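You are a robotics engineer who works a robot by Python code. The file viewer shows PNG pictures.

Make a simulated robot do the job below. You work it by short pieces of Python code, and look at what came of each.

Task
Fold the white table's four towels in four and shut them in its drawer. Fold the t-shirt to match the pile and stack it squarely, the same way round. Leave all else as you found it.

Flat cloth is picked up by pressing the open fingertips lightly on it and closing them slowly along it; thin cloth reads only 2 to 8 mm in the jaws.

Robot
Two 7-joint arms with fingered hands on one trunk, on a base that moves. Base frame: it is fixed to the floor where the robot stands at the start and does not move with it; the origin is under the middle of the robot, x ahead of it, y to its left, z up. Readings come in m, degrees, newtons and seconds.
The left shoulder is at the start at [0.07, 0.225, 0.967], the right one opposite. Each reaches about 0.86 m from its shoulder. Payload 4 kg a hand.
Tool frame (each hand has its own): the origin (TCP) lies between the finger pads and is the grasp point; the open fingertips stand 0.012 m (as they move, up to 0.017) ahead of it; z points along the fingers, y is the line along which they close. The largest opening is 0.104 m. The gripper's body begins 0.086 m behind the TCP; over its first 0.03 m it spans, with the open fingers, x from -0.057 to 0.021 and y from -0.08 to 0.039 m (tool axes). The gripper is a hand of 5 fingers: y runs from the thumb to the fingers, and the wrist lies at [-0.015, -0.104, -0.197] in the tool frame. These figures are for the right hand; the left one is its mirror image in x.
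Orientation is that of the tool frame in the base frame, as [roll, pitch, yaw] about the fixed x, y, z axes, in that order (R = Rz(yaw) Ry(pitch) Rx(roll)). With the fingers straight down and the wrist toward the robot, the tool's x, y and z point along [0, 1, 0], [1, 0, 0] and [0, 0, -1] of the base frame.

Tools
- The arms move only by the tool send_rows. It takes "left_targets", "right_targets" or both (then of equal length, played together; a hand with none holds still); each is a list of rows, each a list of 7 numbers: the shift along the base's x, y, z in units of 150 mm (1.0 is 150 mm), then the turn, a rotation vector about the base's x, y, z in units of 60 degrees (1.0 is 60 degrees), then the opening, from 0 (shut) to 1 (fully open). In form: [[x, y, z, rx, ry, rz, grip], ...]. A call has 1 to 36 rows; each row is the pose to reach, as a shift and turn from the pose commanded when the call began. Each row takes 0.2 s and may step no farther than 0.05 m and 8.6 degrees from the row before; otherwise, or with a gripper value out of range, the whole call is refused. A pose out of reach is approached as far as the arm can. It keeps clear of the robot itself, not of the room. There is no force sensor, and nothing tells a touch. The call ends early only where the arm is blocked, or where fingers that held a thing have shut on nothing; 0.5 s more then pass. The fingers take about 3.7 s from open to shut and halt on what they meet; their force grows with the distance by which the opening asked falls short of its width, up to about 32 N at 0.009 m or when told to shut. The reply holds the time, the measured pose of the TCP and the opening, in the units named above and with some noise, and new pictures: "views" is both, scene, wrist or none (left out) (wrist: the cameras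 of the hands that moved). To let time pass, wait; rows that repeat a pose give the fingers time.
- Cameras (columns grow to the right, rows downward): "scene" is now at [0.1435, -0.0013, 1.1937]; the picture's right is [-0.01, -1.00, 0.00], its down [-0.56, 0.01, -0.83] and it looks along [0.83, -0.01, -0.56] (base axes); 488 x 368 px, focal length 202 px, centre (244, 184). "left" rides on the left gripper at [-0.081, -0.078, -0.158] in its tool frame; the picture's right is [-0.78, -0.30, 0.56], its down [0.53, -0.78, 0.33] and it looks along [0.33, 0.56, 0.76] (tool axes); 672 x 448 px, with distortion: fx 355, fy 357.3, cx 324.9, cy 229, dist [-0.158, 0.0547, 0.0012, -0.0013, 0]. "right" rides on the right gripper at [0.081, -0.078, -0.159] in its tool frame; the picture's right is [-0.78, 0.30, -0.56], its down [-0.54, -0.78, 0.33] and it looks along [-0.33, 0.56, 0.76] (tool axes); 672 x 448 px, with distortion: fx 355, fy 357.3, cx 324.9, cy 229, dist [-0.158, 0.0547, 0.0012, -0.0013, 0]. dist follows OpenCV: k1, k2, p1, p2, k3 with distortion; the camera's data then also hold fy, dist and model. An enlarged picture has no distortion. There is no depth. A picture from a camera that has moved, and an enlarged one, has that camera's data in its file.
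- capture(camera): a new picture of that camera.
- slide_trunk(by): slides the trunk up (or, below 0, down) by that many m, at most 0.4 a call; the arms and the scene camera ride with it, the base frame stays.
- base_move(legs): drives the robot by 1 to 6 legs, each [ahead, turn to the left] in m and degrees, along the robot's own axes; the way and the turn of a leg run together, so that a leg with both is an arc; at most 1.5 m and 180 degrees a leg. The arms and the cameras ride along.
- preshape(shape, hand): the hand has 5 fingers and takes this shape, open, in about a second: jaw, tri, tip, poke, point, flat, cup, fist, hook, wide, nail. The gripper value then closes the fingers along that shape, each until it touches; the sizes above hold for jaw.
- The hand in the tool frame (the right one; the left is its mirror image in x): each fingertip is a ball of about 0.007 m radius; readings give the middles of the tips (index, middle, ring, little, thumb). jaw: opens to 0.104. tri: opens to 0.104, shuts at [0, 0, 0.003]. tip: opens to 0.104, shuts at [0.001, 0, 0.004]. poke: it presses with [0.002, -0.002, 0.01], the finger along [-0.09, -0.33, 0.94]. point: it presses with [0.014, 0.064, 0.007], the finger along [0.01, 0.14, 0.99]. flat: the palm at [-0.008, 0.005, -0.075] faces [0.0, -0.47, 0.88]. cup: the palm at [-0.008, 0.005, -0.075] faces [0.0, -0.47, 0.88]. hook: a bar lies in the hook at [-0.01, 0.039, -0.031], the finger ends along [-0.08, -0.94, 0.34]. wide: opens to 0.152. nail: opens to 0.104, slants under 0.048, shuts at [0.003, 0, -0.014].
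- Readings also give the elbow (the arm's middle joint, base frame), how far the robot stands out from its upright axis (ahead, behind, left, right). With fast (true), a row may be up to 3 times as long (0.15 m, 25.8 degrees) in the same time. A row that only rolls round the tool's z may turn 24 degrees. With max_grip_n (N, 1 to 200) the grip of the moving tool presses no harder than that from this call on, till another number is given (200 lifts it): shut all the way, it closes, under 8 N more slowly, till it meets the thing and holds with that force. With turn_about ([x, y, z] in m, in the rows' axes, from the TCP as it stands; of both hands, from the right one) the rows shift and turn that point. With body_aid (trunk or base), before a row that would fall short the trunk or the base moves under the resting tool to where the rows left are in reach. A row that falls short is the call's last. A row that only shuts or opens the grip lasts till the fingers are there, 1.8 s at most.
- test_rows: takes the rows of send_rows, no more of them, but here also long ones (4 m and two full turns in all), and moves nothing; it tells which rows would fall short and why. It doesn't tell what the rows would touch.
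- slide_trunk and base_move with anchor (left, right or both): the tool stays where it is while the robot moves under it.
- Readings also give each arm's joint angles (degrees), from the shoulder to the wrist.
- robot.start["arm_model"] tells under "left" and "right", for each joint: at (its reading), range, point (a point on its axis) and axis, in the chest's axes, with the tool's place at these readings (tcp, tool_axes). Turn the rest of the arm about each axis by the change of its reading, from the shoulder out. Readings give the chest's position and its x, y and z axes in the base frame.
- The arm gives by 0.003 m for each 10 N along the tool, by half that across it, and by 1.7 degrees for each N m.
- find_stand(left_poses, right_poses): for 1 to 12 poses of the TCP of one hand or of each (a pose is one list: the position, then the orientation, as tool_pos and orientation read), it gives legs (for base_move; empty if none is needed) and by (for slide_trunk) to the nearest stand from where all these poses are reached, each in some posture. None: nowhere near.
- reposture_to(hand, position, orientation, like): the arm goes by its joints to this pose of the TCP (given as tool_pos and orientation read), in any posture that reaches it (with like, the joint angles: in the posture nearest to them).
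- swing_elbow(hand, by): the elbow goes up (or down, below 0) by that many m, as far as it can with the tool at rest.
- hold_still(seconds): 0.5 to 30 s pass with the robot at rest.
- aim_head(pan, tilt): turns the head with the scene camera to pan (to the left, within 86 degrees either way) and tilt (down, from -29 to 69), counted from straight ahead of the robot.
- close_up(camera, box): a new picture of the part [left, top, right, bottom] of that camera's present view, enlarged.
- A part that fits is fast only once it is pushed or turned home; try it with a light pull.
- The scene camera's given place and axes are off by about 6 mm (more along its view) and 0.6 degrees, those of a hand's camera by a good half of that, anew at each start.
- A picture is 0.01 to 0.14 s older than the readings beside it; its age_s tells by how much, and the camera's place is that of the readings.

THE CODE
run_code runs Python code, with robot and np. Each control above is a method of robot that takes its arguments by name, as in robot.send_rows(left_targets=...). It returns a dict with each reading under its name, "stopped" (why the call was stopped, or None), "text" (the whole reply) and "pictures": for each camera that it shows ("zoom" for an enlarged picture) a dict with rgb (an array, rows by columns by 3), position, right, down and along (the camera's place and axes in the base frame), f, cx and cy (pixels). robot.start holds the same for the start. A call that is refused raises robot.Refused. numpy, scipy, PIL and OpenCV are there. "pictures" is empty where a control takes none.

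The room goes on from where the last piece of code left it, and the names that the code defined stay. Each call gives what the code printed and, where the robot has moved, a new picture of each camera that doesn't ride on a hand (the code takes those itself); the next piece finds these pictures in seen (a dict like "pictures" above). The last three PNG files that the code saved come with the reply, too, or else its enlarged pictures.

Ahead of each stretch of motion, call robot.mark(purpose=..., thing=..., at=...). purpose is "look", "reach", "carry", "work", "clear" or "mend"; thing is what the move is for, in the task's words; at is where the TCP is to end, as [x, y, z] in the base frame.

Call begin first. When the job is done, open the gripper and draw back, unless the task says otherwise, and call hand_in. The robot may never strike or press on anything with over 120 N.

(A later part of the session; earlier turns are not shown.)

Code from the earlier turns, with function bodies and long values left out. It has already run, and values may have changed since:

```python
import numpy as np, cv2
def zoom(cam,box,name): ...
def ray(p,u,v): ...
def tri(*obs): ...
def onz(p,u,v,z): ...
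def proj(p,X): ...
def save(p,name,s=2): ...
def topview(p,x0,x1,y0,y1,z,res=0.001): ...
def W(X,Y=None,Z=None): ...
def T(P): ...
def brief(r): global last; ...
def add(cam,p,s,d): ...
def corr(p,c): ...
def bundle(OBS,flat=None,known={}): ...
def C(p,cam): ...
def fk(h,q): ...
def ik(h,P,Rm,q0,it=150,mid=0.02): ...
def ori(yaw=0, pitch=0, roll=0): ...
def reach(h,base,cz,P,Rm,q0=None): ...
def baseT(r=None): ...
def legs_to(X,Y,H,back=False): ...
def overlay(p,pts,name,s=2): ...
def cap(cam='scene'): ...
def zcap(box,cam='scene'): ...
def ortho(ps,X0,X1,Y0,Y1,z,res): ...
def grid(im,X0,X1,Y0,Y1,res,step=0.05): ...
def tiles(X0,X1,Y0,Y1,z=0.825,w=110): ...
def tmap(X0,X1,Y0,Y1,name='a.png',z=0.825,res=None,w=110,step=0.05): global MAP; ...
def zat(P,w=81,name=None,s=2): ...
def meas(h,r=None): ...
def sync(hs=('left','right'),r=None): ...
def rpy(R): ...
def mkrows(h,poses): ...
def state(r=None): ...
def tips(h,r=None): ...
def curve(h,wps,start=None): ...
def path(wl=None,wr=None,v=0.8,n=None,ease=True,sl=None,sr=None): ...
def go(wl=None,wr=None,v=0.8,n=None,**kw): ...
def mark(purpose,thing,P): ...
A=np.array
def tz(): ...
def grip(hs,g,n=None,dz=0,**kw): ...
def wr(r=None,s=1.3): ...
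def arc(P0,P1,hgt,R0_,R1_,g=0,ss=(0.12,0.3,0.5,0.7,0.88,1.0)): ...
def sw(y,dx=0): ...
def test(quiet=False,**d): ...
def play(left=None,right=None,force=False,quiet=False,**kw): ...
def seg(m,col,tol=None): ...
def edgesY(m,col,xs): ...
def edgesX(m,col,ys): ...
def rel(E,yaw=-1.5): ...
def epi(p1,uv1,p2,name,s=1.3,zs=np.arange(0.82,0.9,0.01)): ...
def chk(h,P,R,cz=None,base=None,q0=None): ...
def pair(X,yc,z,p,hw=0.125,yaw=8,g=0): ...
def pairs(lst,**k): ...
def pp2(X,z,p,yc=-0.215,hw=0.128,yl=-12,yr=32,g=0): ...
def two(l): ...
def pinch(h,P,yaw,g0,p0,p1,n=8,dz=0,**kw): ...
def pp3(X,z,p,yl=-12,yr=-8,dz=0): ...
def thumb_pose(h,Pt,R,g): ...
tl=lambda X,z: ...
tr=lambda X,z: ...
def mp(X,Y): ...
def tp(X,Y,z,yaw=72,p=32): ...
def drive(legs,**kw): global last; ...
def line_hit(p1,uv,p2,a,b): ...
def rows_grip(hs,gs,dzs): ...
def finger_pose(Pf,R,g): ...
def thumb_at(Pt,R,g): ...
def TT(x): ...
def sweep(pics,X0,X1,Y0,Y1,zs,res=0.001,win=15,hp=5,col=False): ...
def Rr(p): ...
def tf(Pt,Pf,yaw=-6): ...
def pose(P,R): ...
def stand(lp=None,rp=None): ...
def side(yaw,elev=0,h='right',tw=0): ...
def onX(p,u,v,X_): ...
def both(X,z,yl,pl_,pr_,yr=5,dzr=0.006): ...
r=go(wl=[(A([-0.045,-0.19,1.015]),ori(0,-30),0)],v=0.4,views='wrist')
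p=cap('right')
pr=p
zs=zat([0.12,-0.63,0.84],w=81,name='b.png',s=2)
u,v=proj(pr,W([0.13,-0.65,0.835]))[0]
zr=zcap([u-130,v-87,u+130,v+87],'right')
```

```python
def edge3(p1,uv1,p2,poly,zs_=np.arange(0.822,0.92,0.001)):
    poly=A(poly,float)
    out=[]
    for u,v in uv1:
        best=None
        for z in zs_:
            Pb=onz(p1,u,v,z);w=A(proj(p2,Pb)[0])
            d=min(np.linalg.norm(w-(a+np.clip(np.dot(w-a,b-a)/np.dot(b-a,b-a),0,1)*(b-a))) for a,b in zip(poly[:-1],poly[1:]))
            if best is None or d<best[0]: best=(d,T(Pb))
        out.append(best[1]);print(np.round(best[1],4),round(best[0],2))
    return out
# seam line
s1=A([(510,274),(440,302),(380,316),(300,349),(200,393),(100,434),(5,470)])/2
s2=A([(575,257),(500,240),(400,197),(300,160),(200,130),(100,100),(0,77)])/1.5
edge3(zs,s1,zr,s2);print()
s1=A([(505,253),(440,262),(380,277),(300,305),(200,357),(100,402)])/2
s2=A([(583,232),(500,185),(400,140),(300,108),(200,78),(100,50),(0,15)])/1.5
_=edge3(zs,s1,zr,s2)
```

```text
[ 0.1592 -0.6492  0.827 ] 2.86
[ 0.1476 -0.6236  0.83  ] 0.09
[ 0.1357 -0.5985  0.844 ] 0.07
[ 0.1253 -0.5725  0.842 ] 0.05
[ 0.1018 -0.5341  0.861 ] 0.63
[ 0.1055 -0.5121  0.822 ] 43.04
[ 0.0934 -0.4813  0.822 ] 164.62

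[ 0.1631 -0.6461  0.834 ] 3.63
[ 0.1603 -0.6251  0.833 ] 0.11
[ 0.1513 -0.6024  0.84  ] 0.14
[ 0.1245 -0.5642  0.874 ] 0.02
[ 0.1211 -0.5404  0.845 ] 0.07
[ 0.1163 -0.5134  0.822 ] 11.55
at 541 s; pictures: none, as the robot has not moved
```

```python
Rr=ori(20,-40); nrm=A([np.cos(np.radians(20)),np.sin(np.radians(20)),0])
F0=A([0.178,-0.615,0.8335])
w0=finger_pose(F0+[0.0,0,0.035],Rr,0.36); w1=finger_pose(F0,Rr,0.36)
chk('right',w1[0],Rr)
mark('reach','t-shirt hem corner',w1[0])
r=go(wr=[w0,w1],v=0.6)
print(tips('right'))
save(r['pictures']['right'],'a.png',1.5)
zs=zat([0.14,-0.62,0.84],w=81,name='b.png',s=2)
```

```text
right [ 0.162 -0.621  0.853] e 0.0 [  71.   39. -108.   73.   84.  -60.   18.] [-0.   -0.76  1.24]
left [-0.045  -0.1891  1.0148] err mm [-0.   0.9 -0.2] deg 0.2 w 0.0006 elb [-0.07  0.13  1.23] q [57, 54, -81, 143, 57, -94, 86]
right [ 0.1625 -0.6207  0.8523] err mm [ 0.6  0.2 -0.8] deg 0.3 w 0.0387 elb [-0.01 -0.76  1.24] q [70, 38, -106, 72, 83, -61, 18]
t 543.2 cz 1.3364 stopped None
[[ 0.1764 -0.6095  0.8323]
 [ 0.1826 -0.6249  0.8325]
 [ 0.1898 -0.639   0.8347]
 [ 0.2055 -0.651   0.8433]
 [ 0.1411 -0.628   0.8683]]
Traceback (most recent call last):
  File "code211", line 8, in <module>
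    save(r['pictures']['right'],'a.png',1.5)
         ~~~~~~~~~~~~~^^^^^^^^^
KeyError: 'right'
at 543 s; pictures: scene
```

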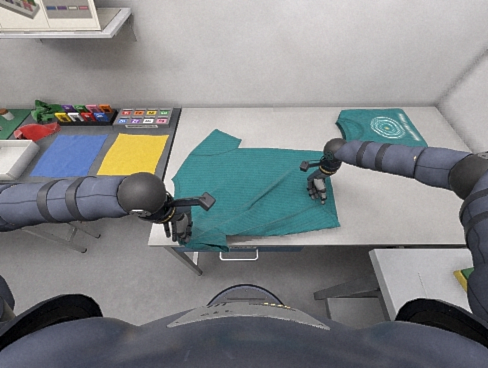

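```python
p=cap('right'); save(p,'a.png',1.5)
zs=zat([0.14,-0.62,0.84],w=81,name='b.png',s=2)
```

```text
at 543 s; pictures: a.png, b.png
```

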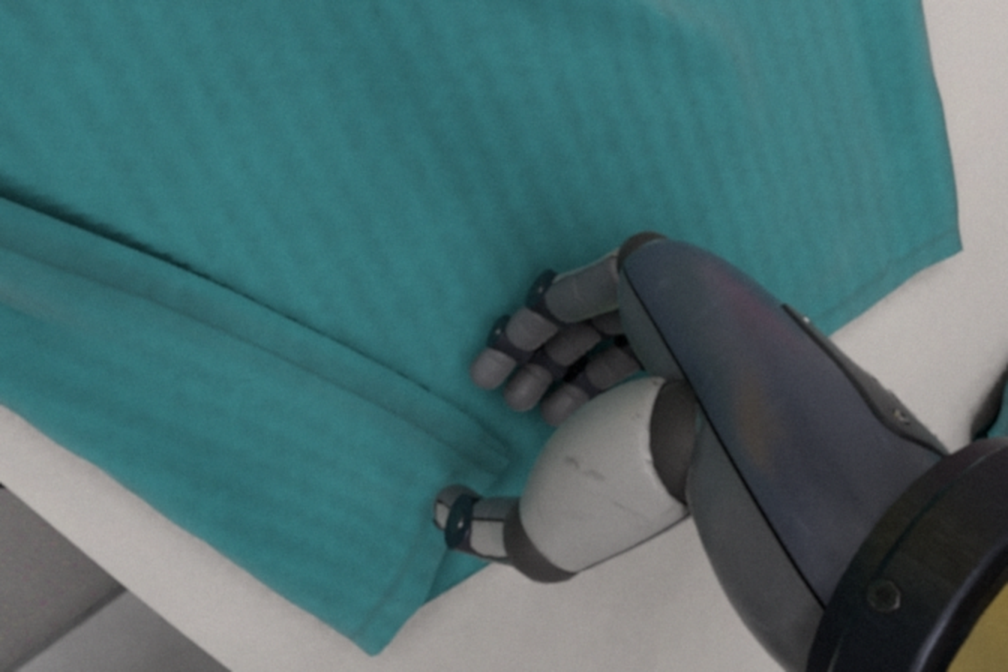

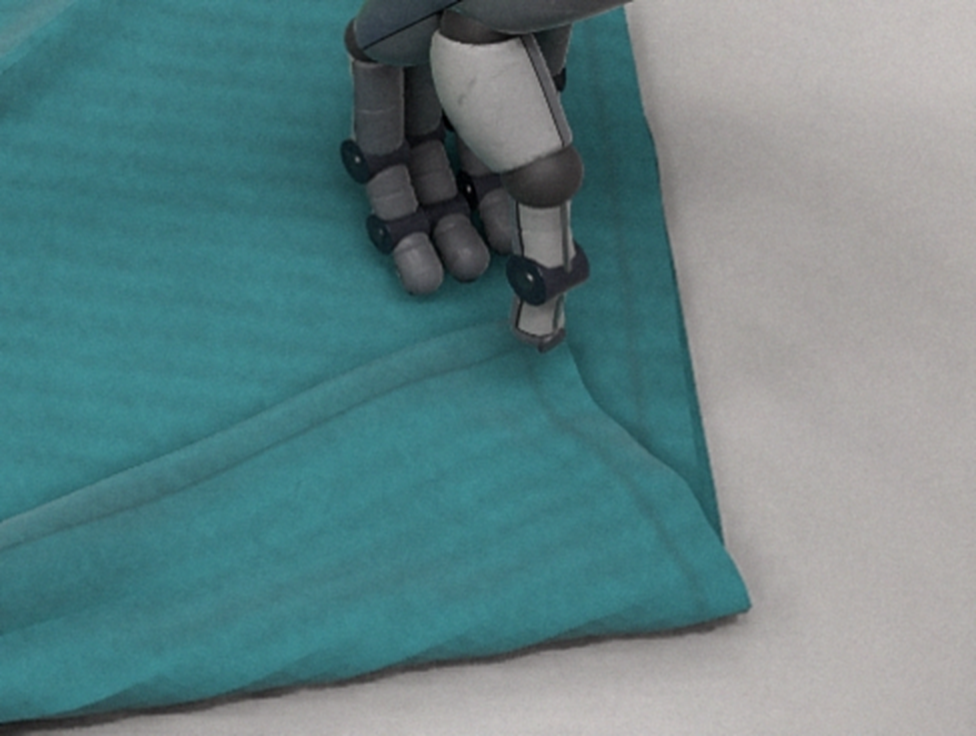

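```python
F1=F0-nrm*0.036+[0,0,-0.0005]
r=go(wr=[finger_pose(F1,Rr,0.33)],n=5,views='wrist')
print(tips('right'))
save(r['pictures']['right'],'a.png',1.5)
zs=zat([0.14,-0.62,0.84],w=81,name='b.png',s=2)
```

```text
left [-0.0451 -0.1895  1.0149] err mm [-0.1  0.5 -0.1] deg 0.2 w 0.0006 elb [-0.07  0.13  1.23] q [57, 54, -81, 143, 57, -94, 86]
right [ 0.1298 -0.6332  0.8516] err mm [ 0.6 -0.4  0. ] deg 0.3 w 0.0348 elb [-0.03 -0.79  1.24] q [69, 44, -107, 81, 80, -60, 22]
t 544.5 cz 1.3364 stopped None
[[ 0.1427 -0.6223  0.8325]
 [ 0.1489 -0.6383  0.8325]
 [ 0.1576 -0.6525  0.8363]
 [ 0.1708 -0.6646  0.8444]
 [ 0.1101 -0.641   0.8645]]
at 545 s; pictures: scene, a.png, b.png
```

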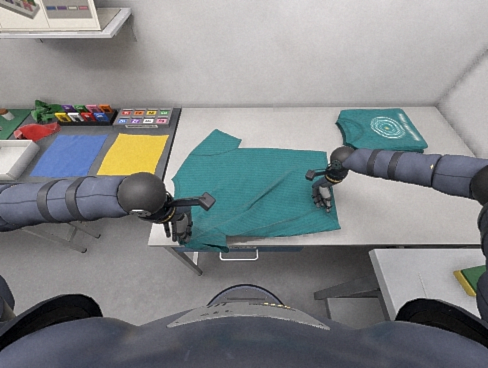

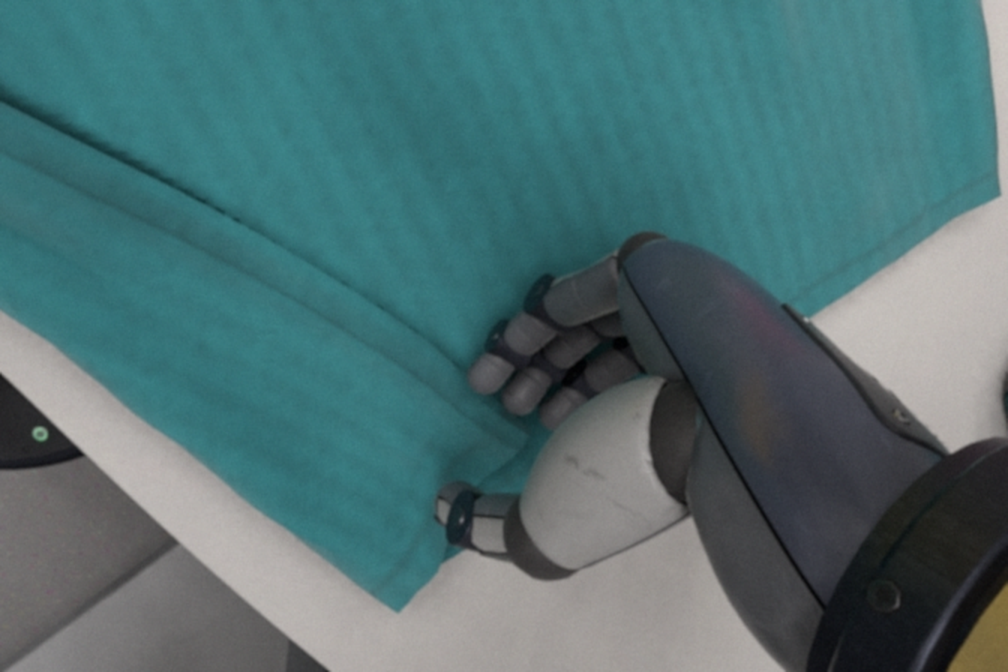

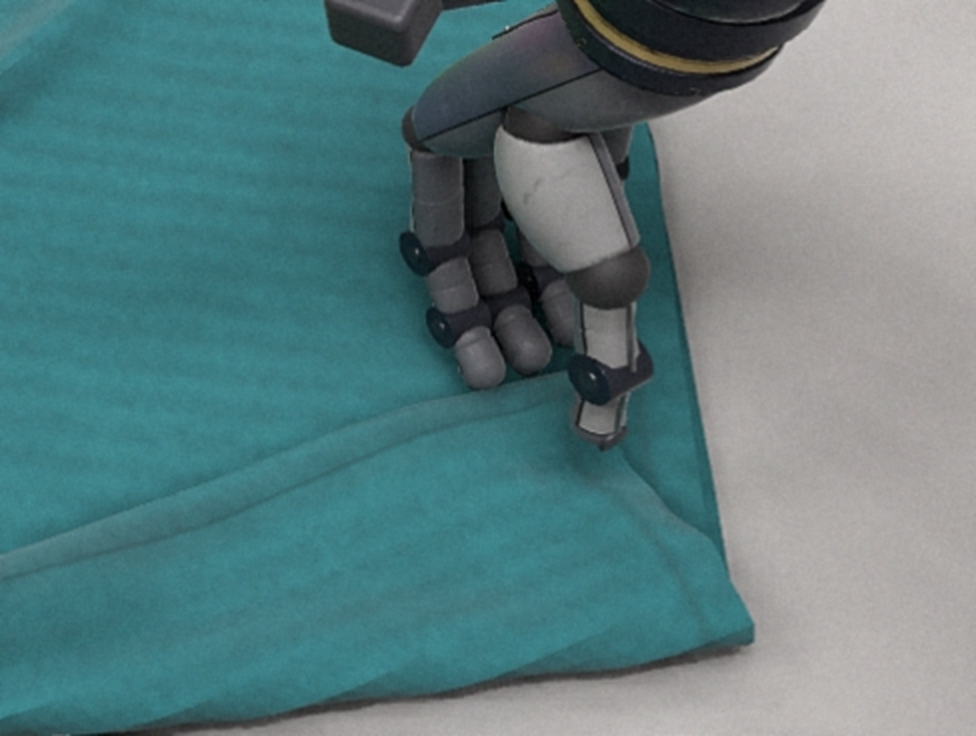

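```python
Th=F1-nrm*0.047; Th[2]=0.8365
w0=tf(Th,F1,yaw=20)
Ff=Th+nrm*0.014; Ff[2]=0.833
w1=tf(Th,Ff,yaw=20)
print(w0[0],w0[2],w1[0],w1[2])
w1=thumb_at(Th,ori(20,-10),0)
r=go(wr=[w0],v=0.8)
r=go(wr=[w1],n=8,views='wrist')
r=grip(['right'],0,n=2,views='wrist')
print(tips('right'))
save(r['pictures']['right'],'a.png',1.5)
zs=zat([0.14,-0.62,0.84],w=81,name='b.png',s=2)
```

```text
[ 0.1228 -0.6351  0.8377] 0.30894364401049923 [ 0.108  -0.6405  0.8375] 0
left [-0.0448 -0.1892  1.0148] err mm [ 0.2  0.8 -0.2] deg 0.2 w 0.0006 elb [-0.07  0.13  1.23] q [57, 54, -81, 143, 57, -94, 86]
right [ 0.1237 -0.6354  0.8375] err mm [ 1.  -0.3 -0.2] deg 0.3 w 0.0331 elb [-0.12 -0.86  1.23] q [54, 63, -100, 102, 27, -29, 56]
t 546.3 cz 1.3359 stopped None
left [-0.045  -0.1893  1.0148] err mm [ 0.   0.7 -0.2] deg 0.2 w 0.0006 elb [-0.07  0.13  1.23] q [57, 54, -81, 143, 57, -94, 86]
right [ 0.109  -0.6405  0.8382] err mm [ 1.1 -0.   0.1] deg 0.2 w 0.0066 elb [-0.12 -0.86  1.24] q [58, 63, -104, 103, 36, -32, 50]
t 548.3 cz 1.3359 stopped None
left [-0.045  -0.1893  1.0148] err mm [ 0.   0.7 -0.2] deg 0.2 w 0.0006 elb [-0.07  0.13  1.23] q [57, 54, -81, 143, 57, -94, 86]
right [ 0.1089 -0.6405  0.8382] err mm [1.  0.  0.1] deg 0.4 w 0.0027 elb [-0.12 -0.86  1.24] q [58, 63, -104, 103, 36, -32, 50]
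t 549.3 cz 1.3359 stopped None
[[ 0.1147 -0.6295  0.8326]
 [ 0.1215 -0.6472  0.833 ]
 [ 0.1205 -0.6651  0.8366]
 [ 0.1308 -0.679   0.849 ]
 [ 0.1131 -0.6389  0.8391]]
at 549 s; pictures: scene, a.png, b.png
```

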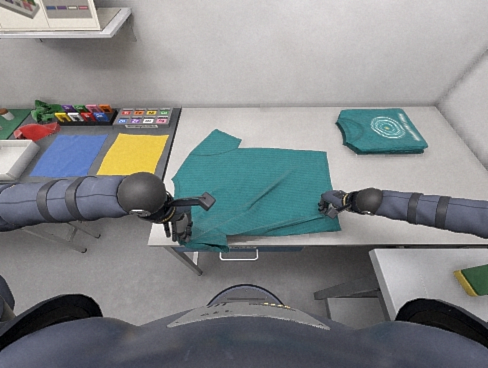

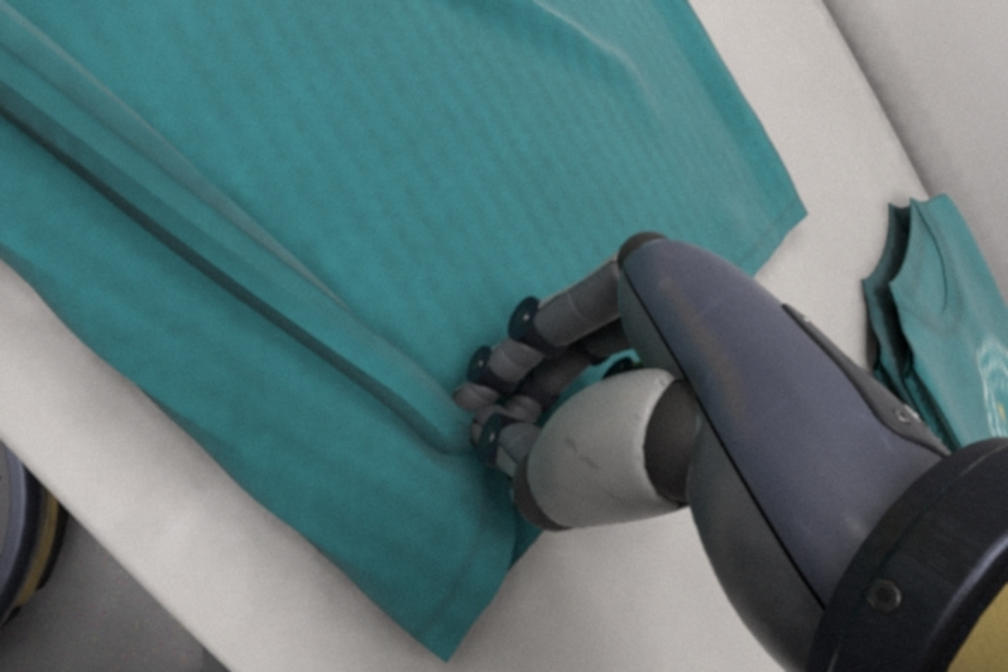

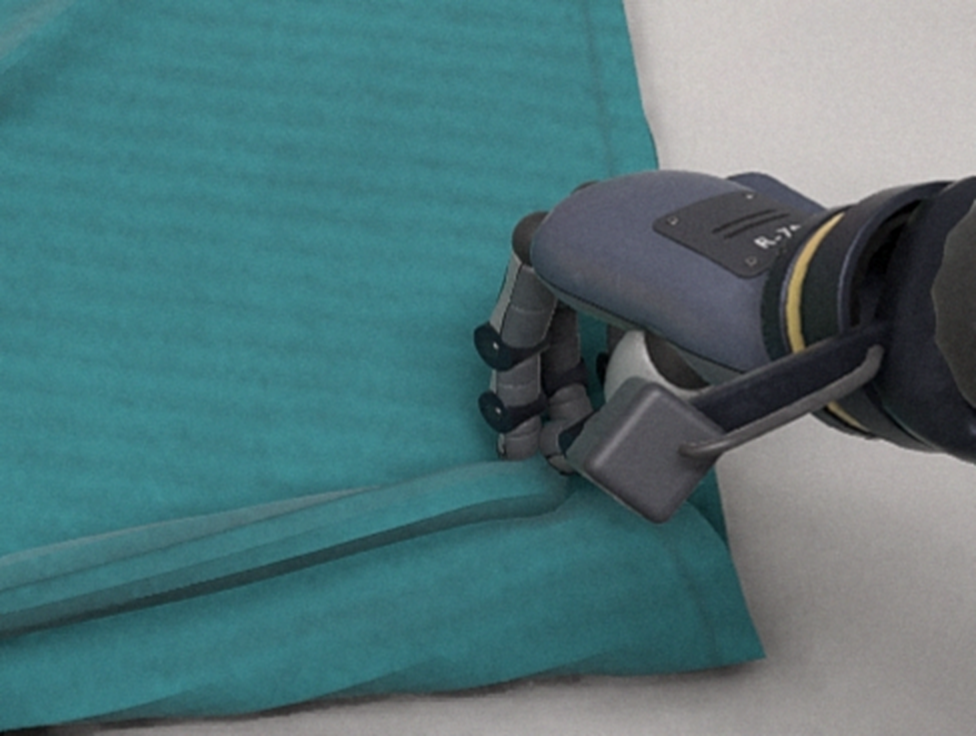

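```python
mark('mend','t-shirt hem corner',[0.09,-0.655,0.87])
r=go(wr=[(A([0.092,-0.655,0.868]),ori(15,-15),0)],v=0.4,views='wrist')
save(r['pictures']['right'],'a.png',1.5)
zs=zat([0.12,-0.62,0.85],w=81,name='b.png',s=2)
```

```text
left [-0.0448 -0.1895  1.0149] err mm [ 0.2  0.5 -0.1] deg 0.3 w 0.0006 elb [-0.07  0.13  1.23] q [58, 54, -82, 143, 58, -93, 86]
right [ 0.0926 -0.6554  0.8678] err mm [ 0.6 -0.4 -0.2] deg 0.2 w 0.0027 elb [-0.13 -0.87  1.26] q [64, 66, -106, 108, 44, -40, 49]
t 550.4 cz 1.3363 stopped None
at 551 s; pictures: scene, a.png, b.png
```

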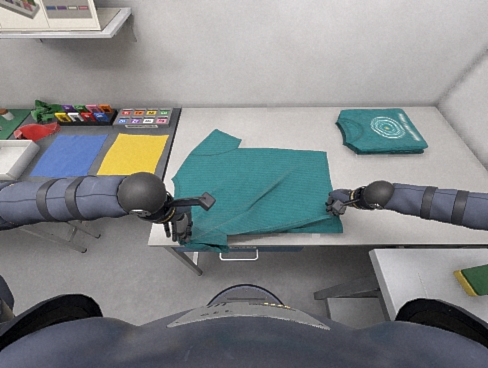

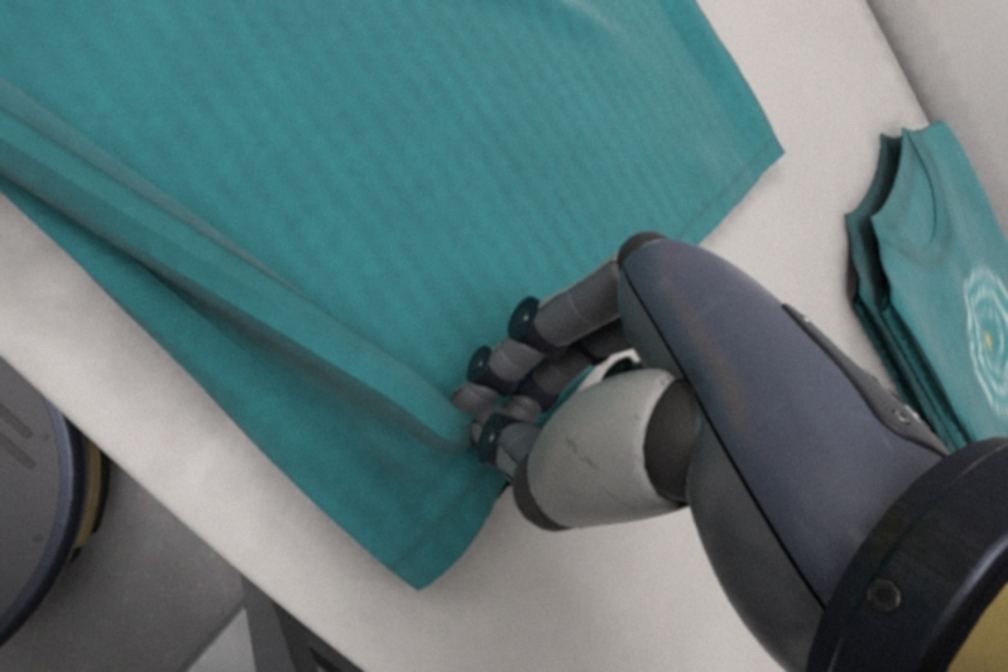

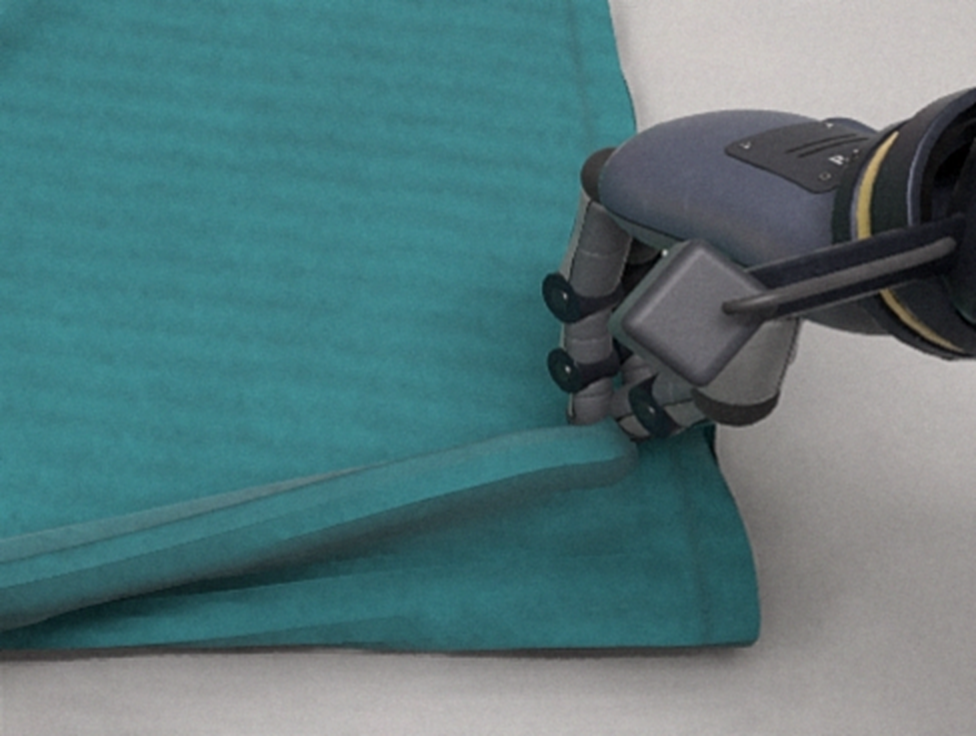

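```python
mark('work','t-shirt near side fold',[0.02,-0.68,0.90])
r=go(wl=[(A([-0.02,-0.195,1.025]),ori(0,-30),0),(A([0.0,-0.197,1.035]),ori(0,-30),0)],wr=[(A([0.06,-0.672,0.893]),ori(10,-20),0),(A([0.02,-0.682,0.90]),ori(4,-25),0)],v=0.4,views='wrist')
tmap(-0.1,0.62,-0.78,0.02,'a.png',z=0.828)
save(r['pictures']['right'],'b.png',1.5)
save(r['pictures']['left'],'c.png',1.5)
```

```text
left [-0.0004 -0.1965  1.0344] err mm [-0.4  0.5 -0.6] deg 0.3 w 0.0006 elb [-0.05  0.12  1.24] q [62, 51, -78, 136, 64, -94, 81]
right [ 0.0205 -0.6816  0.8999] err mm [ 0.5  0.4 -0.1] deg 0.2 w 0.0027 elb [-0.17 -0.89  1.29] q [65, 76, -105, 118, 52, -52, 53]
t 552.0 cz 1.3362 stopped None
at 552 s; pictures: scene, a.png, b.png, c.png
```

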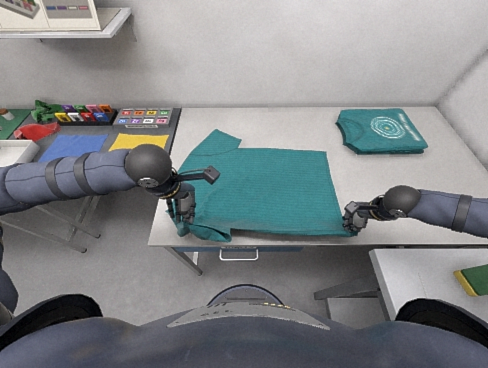

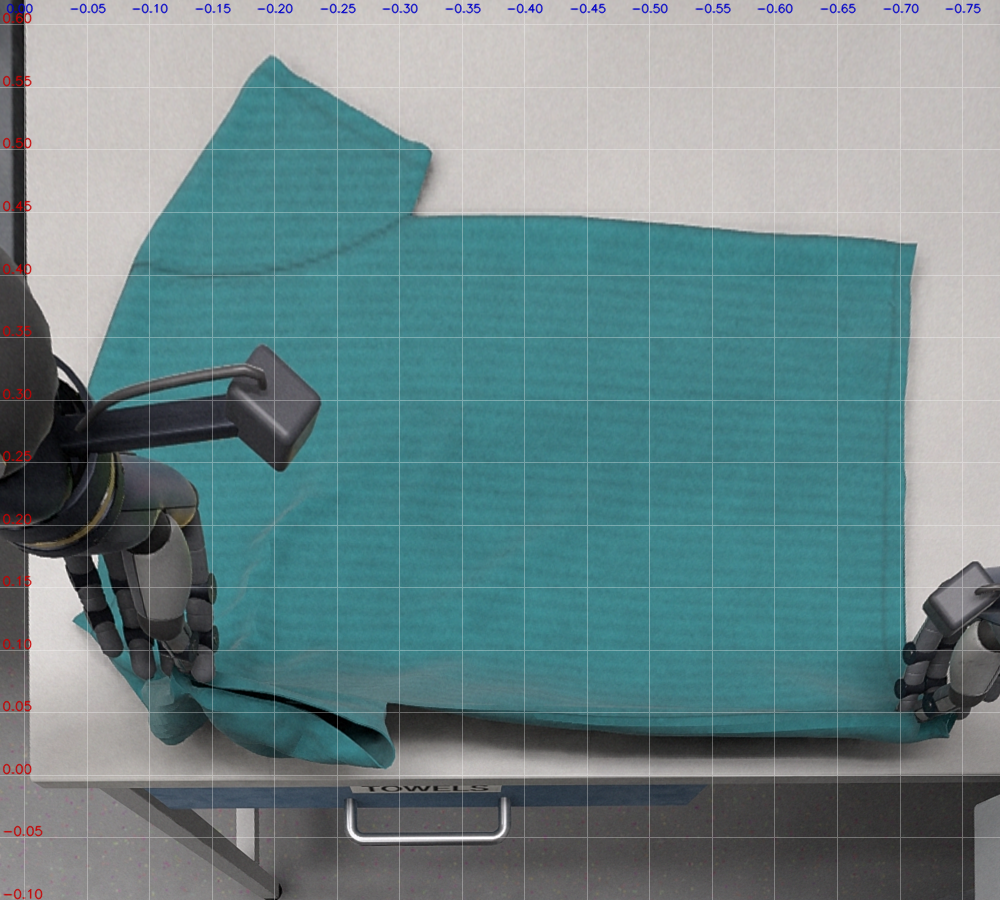

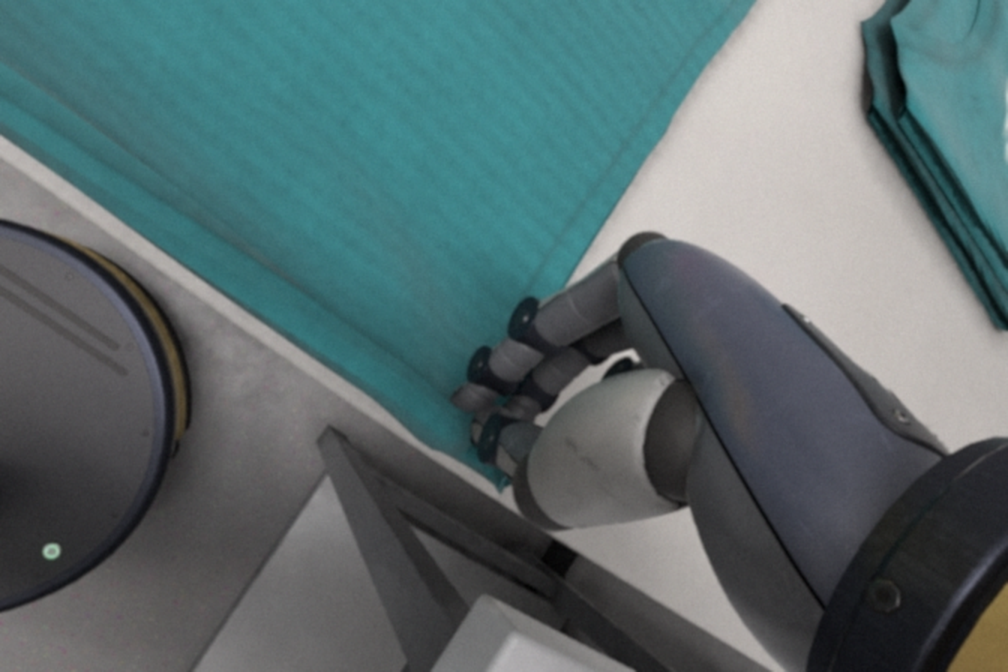

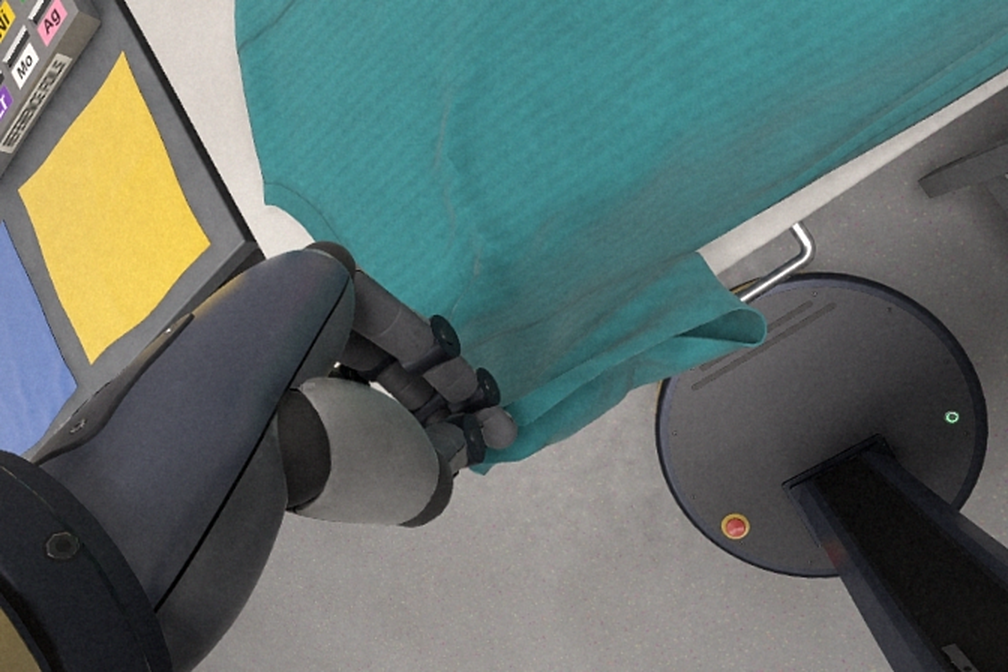

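```python
mark('work','t-shirt near side fold',[0.27,-0.197,0.86])
r=go(wl=[(A([0.07,-0.197,1.035]),ori(0,-30),0),(A([0.16,-0.197,0.965]),ori(0,-30),0)],wr=[(A([0.07,-0.682,0.895]),ori(4,-28),0),(A([0.122,-0.682,0.862]),ori(4,-30),0)],v=0.45,views='wrist')
tmap(-0.05,0.62,-0.78,0.02,'a.png',z=0.828)
save(r['pictures']['left'],'c.png',1.5)
zs=zat([0.15,-0.2,0.88],w=120,name='b.png',s=2)
```

```text
left [ 0.1598 -0.1965  0.9649] err mm [-0.2  0.5 -0.1] deg 0.4 w 0.0006 elb [-0.01  0.07  1.22] q [63, 39, -80, 98, 63, -82, 58]
right [ 0.1227 -0.6817  0.8616] err mm [ 0.7  0.3 -0.4] deg 0.3 w 0.0027 elb [-0.08 -0.84  1.26] q [67, 58, -104, 91, 70, -52, 38]
t 554.5 cz 1.3361 stopped None
at 555 s; pictures: scene, a.png, c.png, b.png
```

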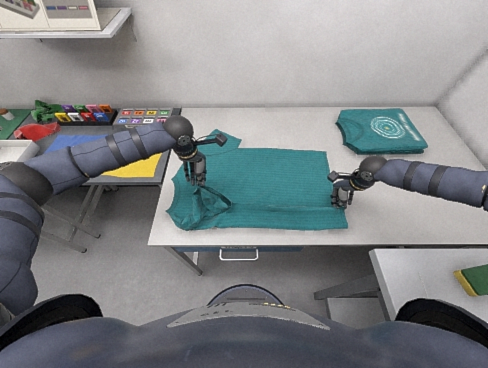

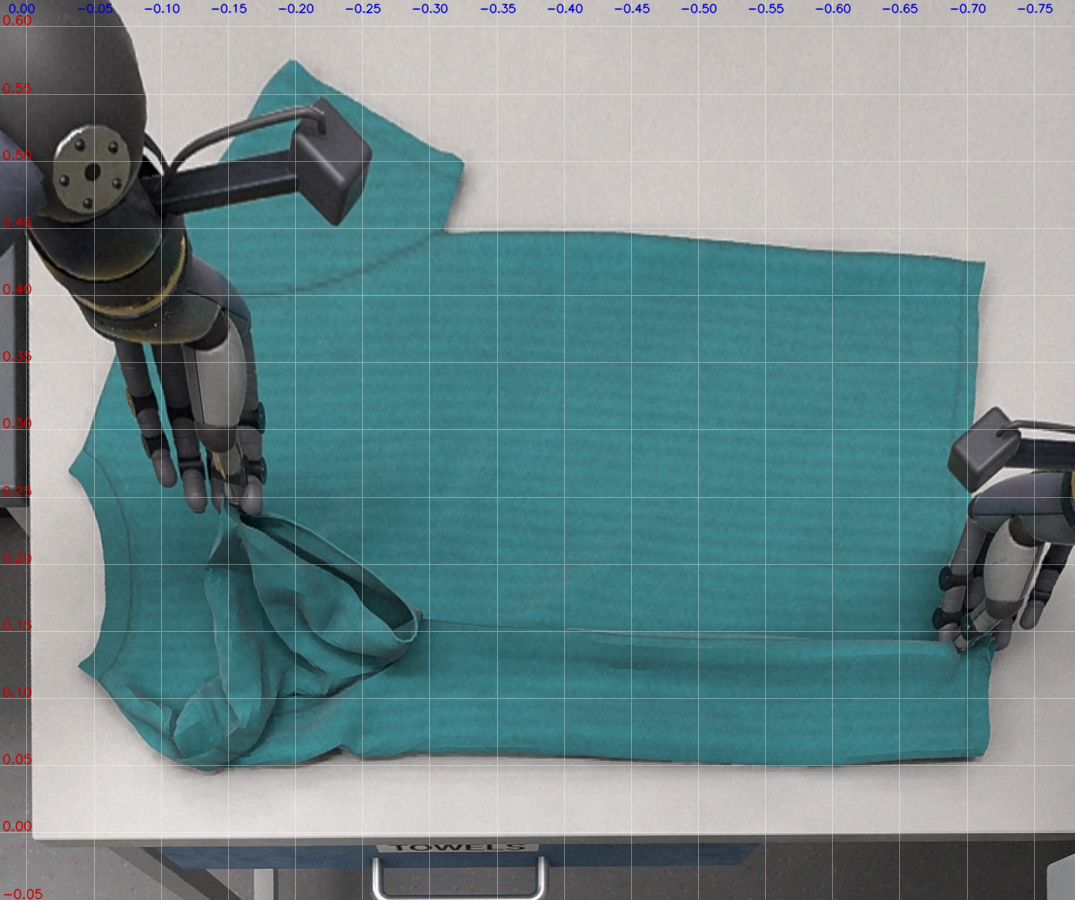

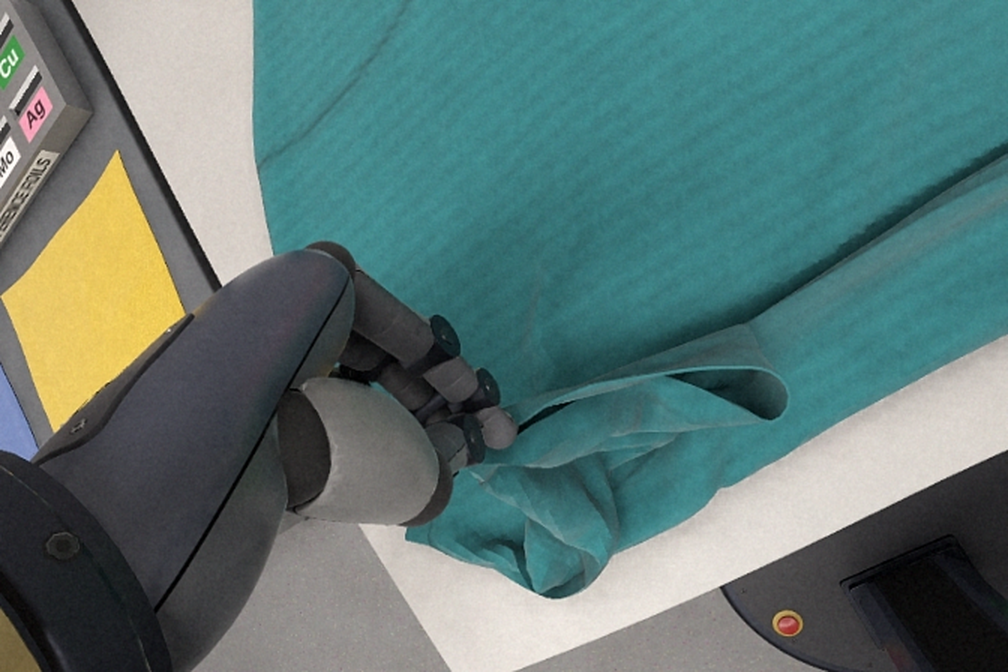

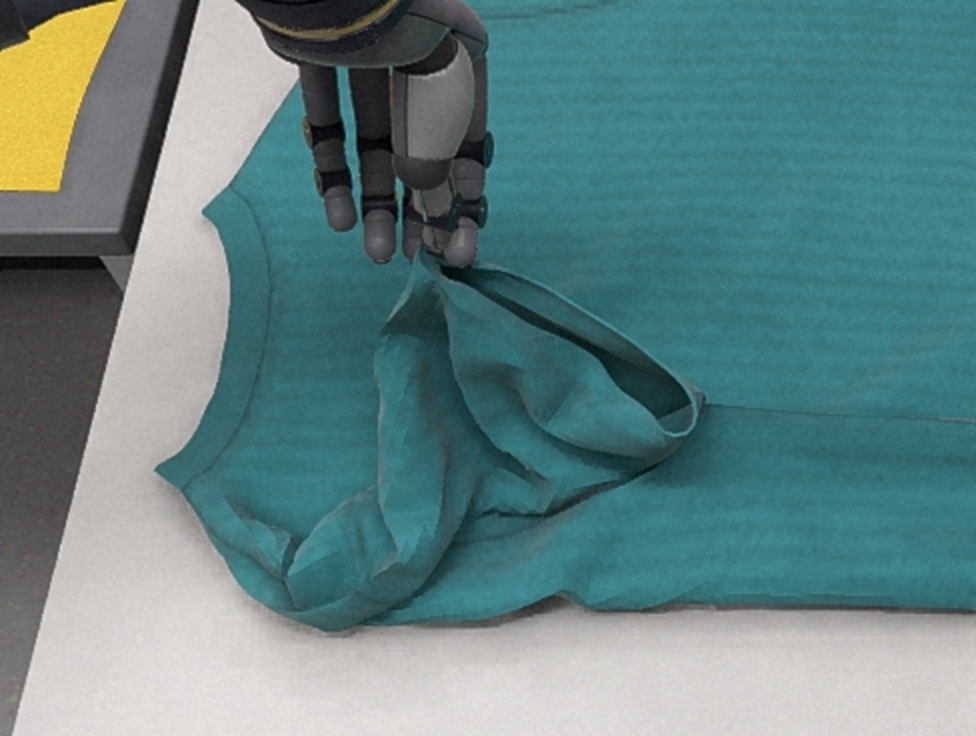

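```python
r=go(wl=[(A([0.215,-0.188,0.92]),ori(0,-30),0),(A([0.25,-0.185,0.875]),ori(0,-30),0)],wr=[(A([0.128,-0.682,0.853]),ori(4,-30),0),(A([0.133,-0.682,0.846]),ori(4,-30),0)],v=0.4,views='wrist')
tmap(-0.05,0.62,-0.78,0.02,'a.png',z=0.828)
save(r['pictures']['left'],'c.png',1.5)
zs=zat([0.15,-0.2,0.85],w=110,name='b.png',s=2)
```

```text
left [ 0.25   -0.1844  0.8742] err mm [ 0.   0.6 -0.8] deg 0.4 w 0.0006 elb [0.01 0.   1.18] q [60, 25, -79, 63, 62, -70, 39]
right [ 0.1337 -0.6819  0.8459] err mm [ 0.7  0.1 -0.1] deg 0.3 w 0.0027 elb [-0.07 -0.83  1.25] q [66, 55, -104, 86, 71, -50, 36]
t 556.8 cz 1.3361 stopped None
at 557 s; pictures: scene, a.png, c.png, b.png
```

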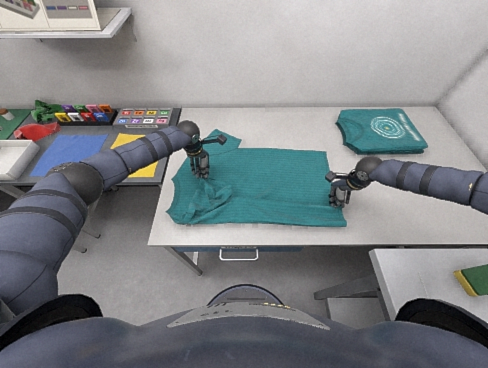

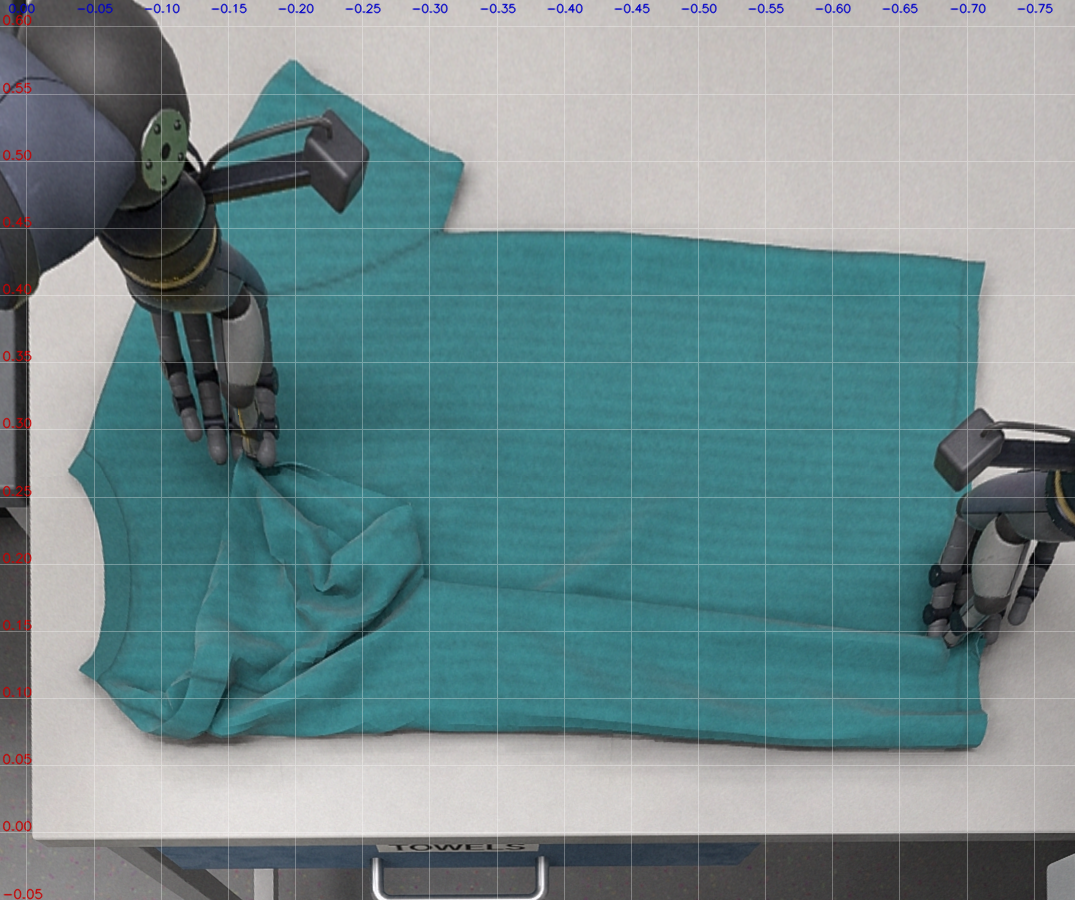

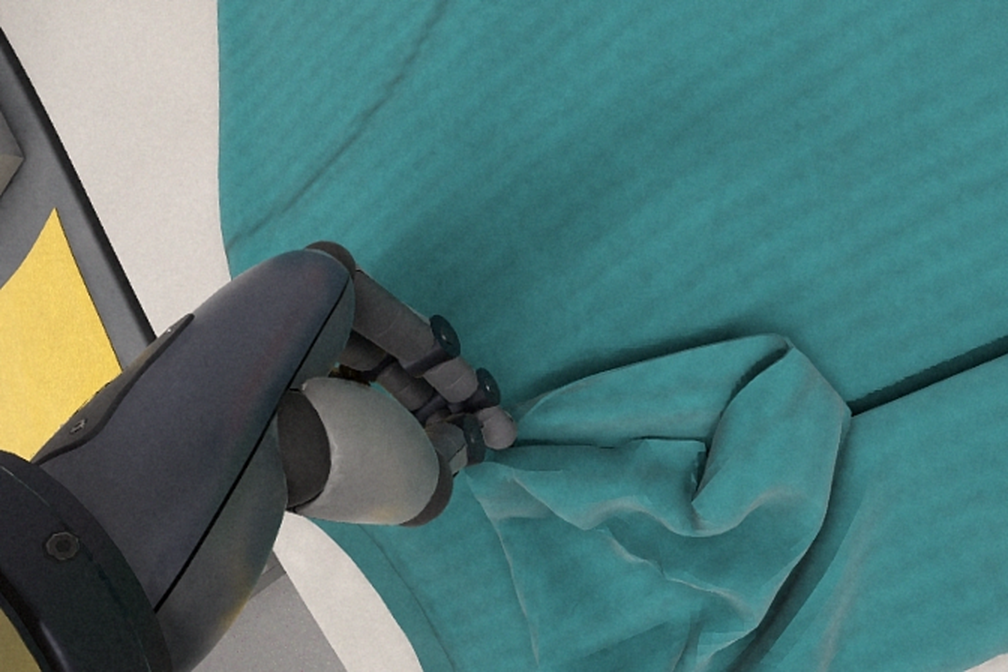

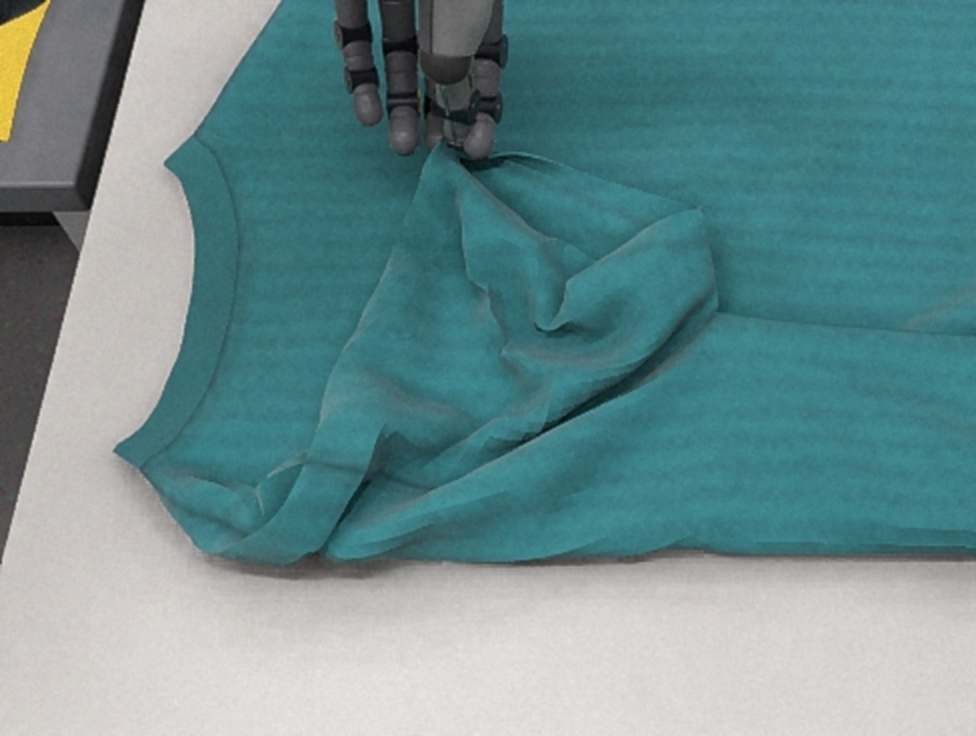

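```python
r=go(wl=[(A([0.236,-0.185,0.853]),ori(0,-30),0)],wr=[(A([0.124,-0.682,0.844]),ori(4,-30),0)],v=0.4)
mark('clear','t-shirt near side',[0.25,-0.185,0.93])
r=go(wl=[(A([0.238,-0.185,0.858]),ori(0,-30),0.22),(A([0.255,-0.185,0.885]),ori(0,-30),0.38),(A([0.25,-0.2,0.93]),ori(0,-25),0.42)],
     wr=[(A([0.128,-0.682,0.85]),ori(4,-30),0.22),(A([0.15,-0.682,0.875]),ori(4,-30),0.38),(A([0.2,-0.69,0.93]),ori(4,-25),0.45)],n=11,views='wrist')
tmap(-0.05,0.62,-0.78,0.02,'a.png',z=0.828)
pl=r['pictures']['left'];save(pl,'c.png',1.5)
zs=zat([0.15,-0.2,0.85],w=110,name='b.png',s=2)
```

```text
left [ 0.2355 -0.1847  0.8526] err mm [-0.5  0.3 -0.4] deg 0.3 w 0.0006 elb [0.01 0.   1.18] q [58, 26, -82, 64, 62, -67, 42]
right [ 0.1243 -0.6824  0.8437] err mm [ 0.3 -0.4 -0.3] deg 0.3 w 0.0027 elb [-0.08 -0.83  1.25] q [65, 56, -104, 88, 70, -50, 37]
t 557.9 cz 1.3362 stopped None
left [ 0.2498 -0.1992  0.9294] err mm [-0.2  0.8 -0.6] deg 0.3 w 0.0415 elb [0.01 0.02 1.21] q [63, 30, -79, 76, 59, -74, 48]
right [ 0.2011 -0.6903  0.9301] err mm [ 1.1 -0.3  0.1] deg 0.2 w 0.0449 elb [-0.06 -0.83  1.28] q [74, 55, -100, 84, 76, -56, 30]
t 560.6 cz 1.3357 stopped None
at 561 s; pictures: scene, a.png, c.png, b.png
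```

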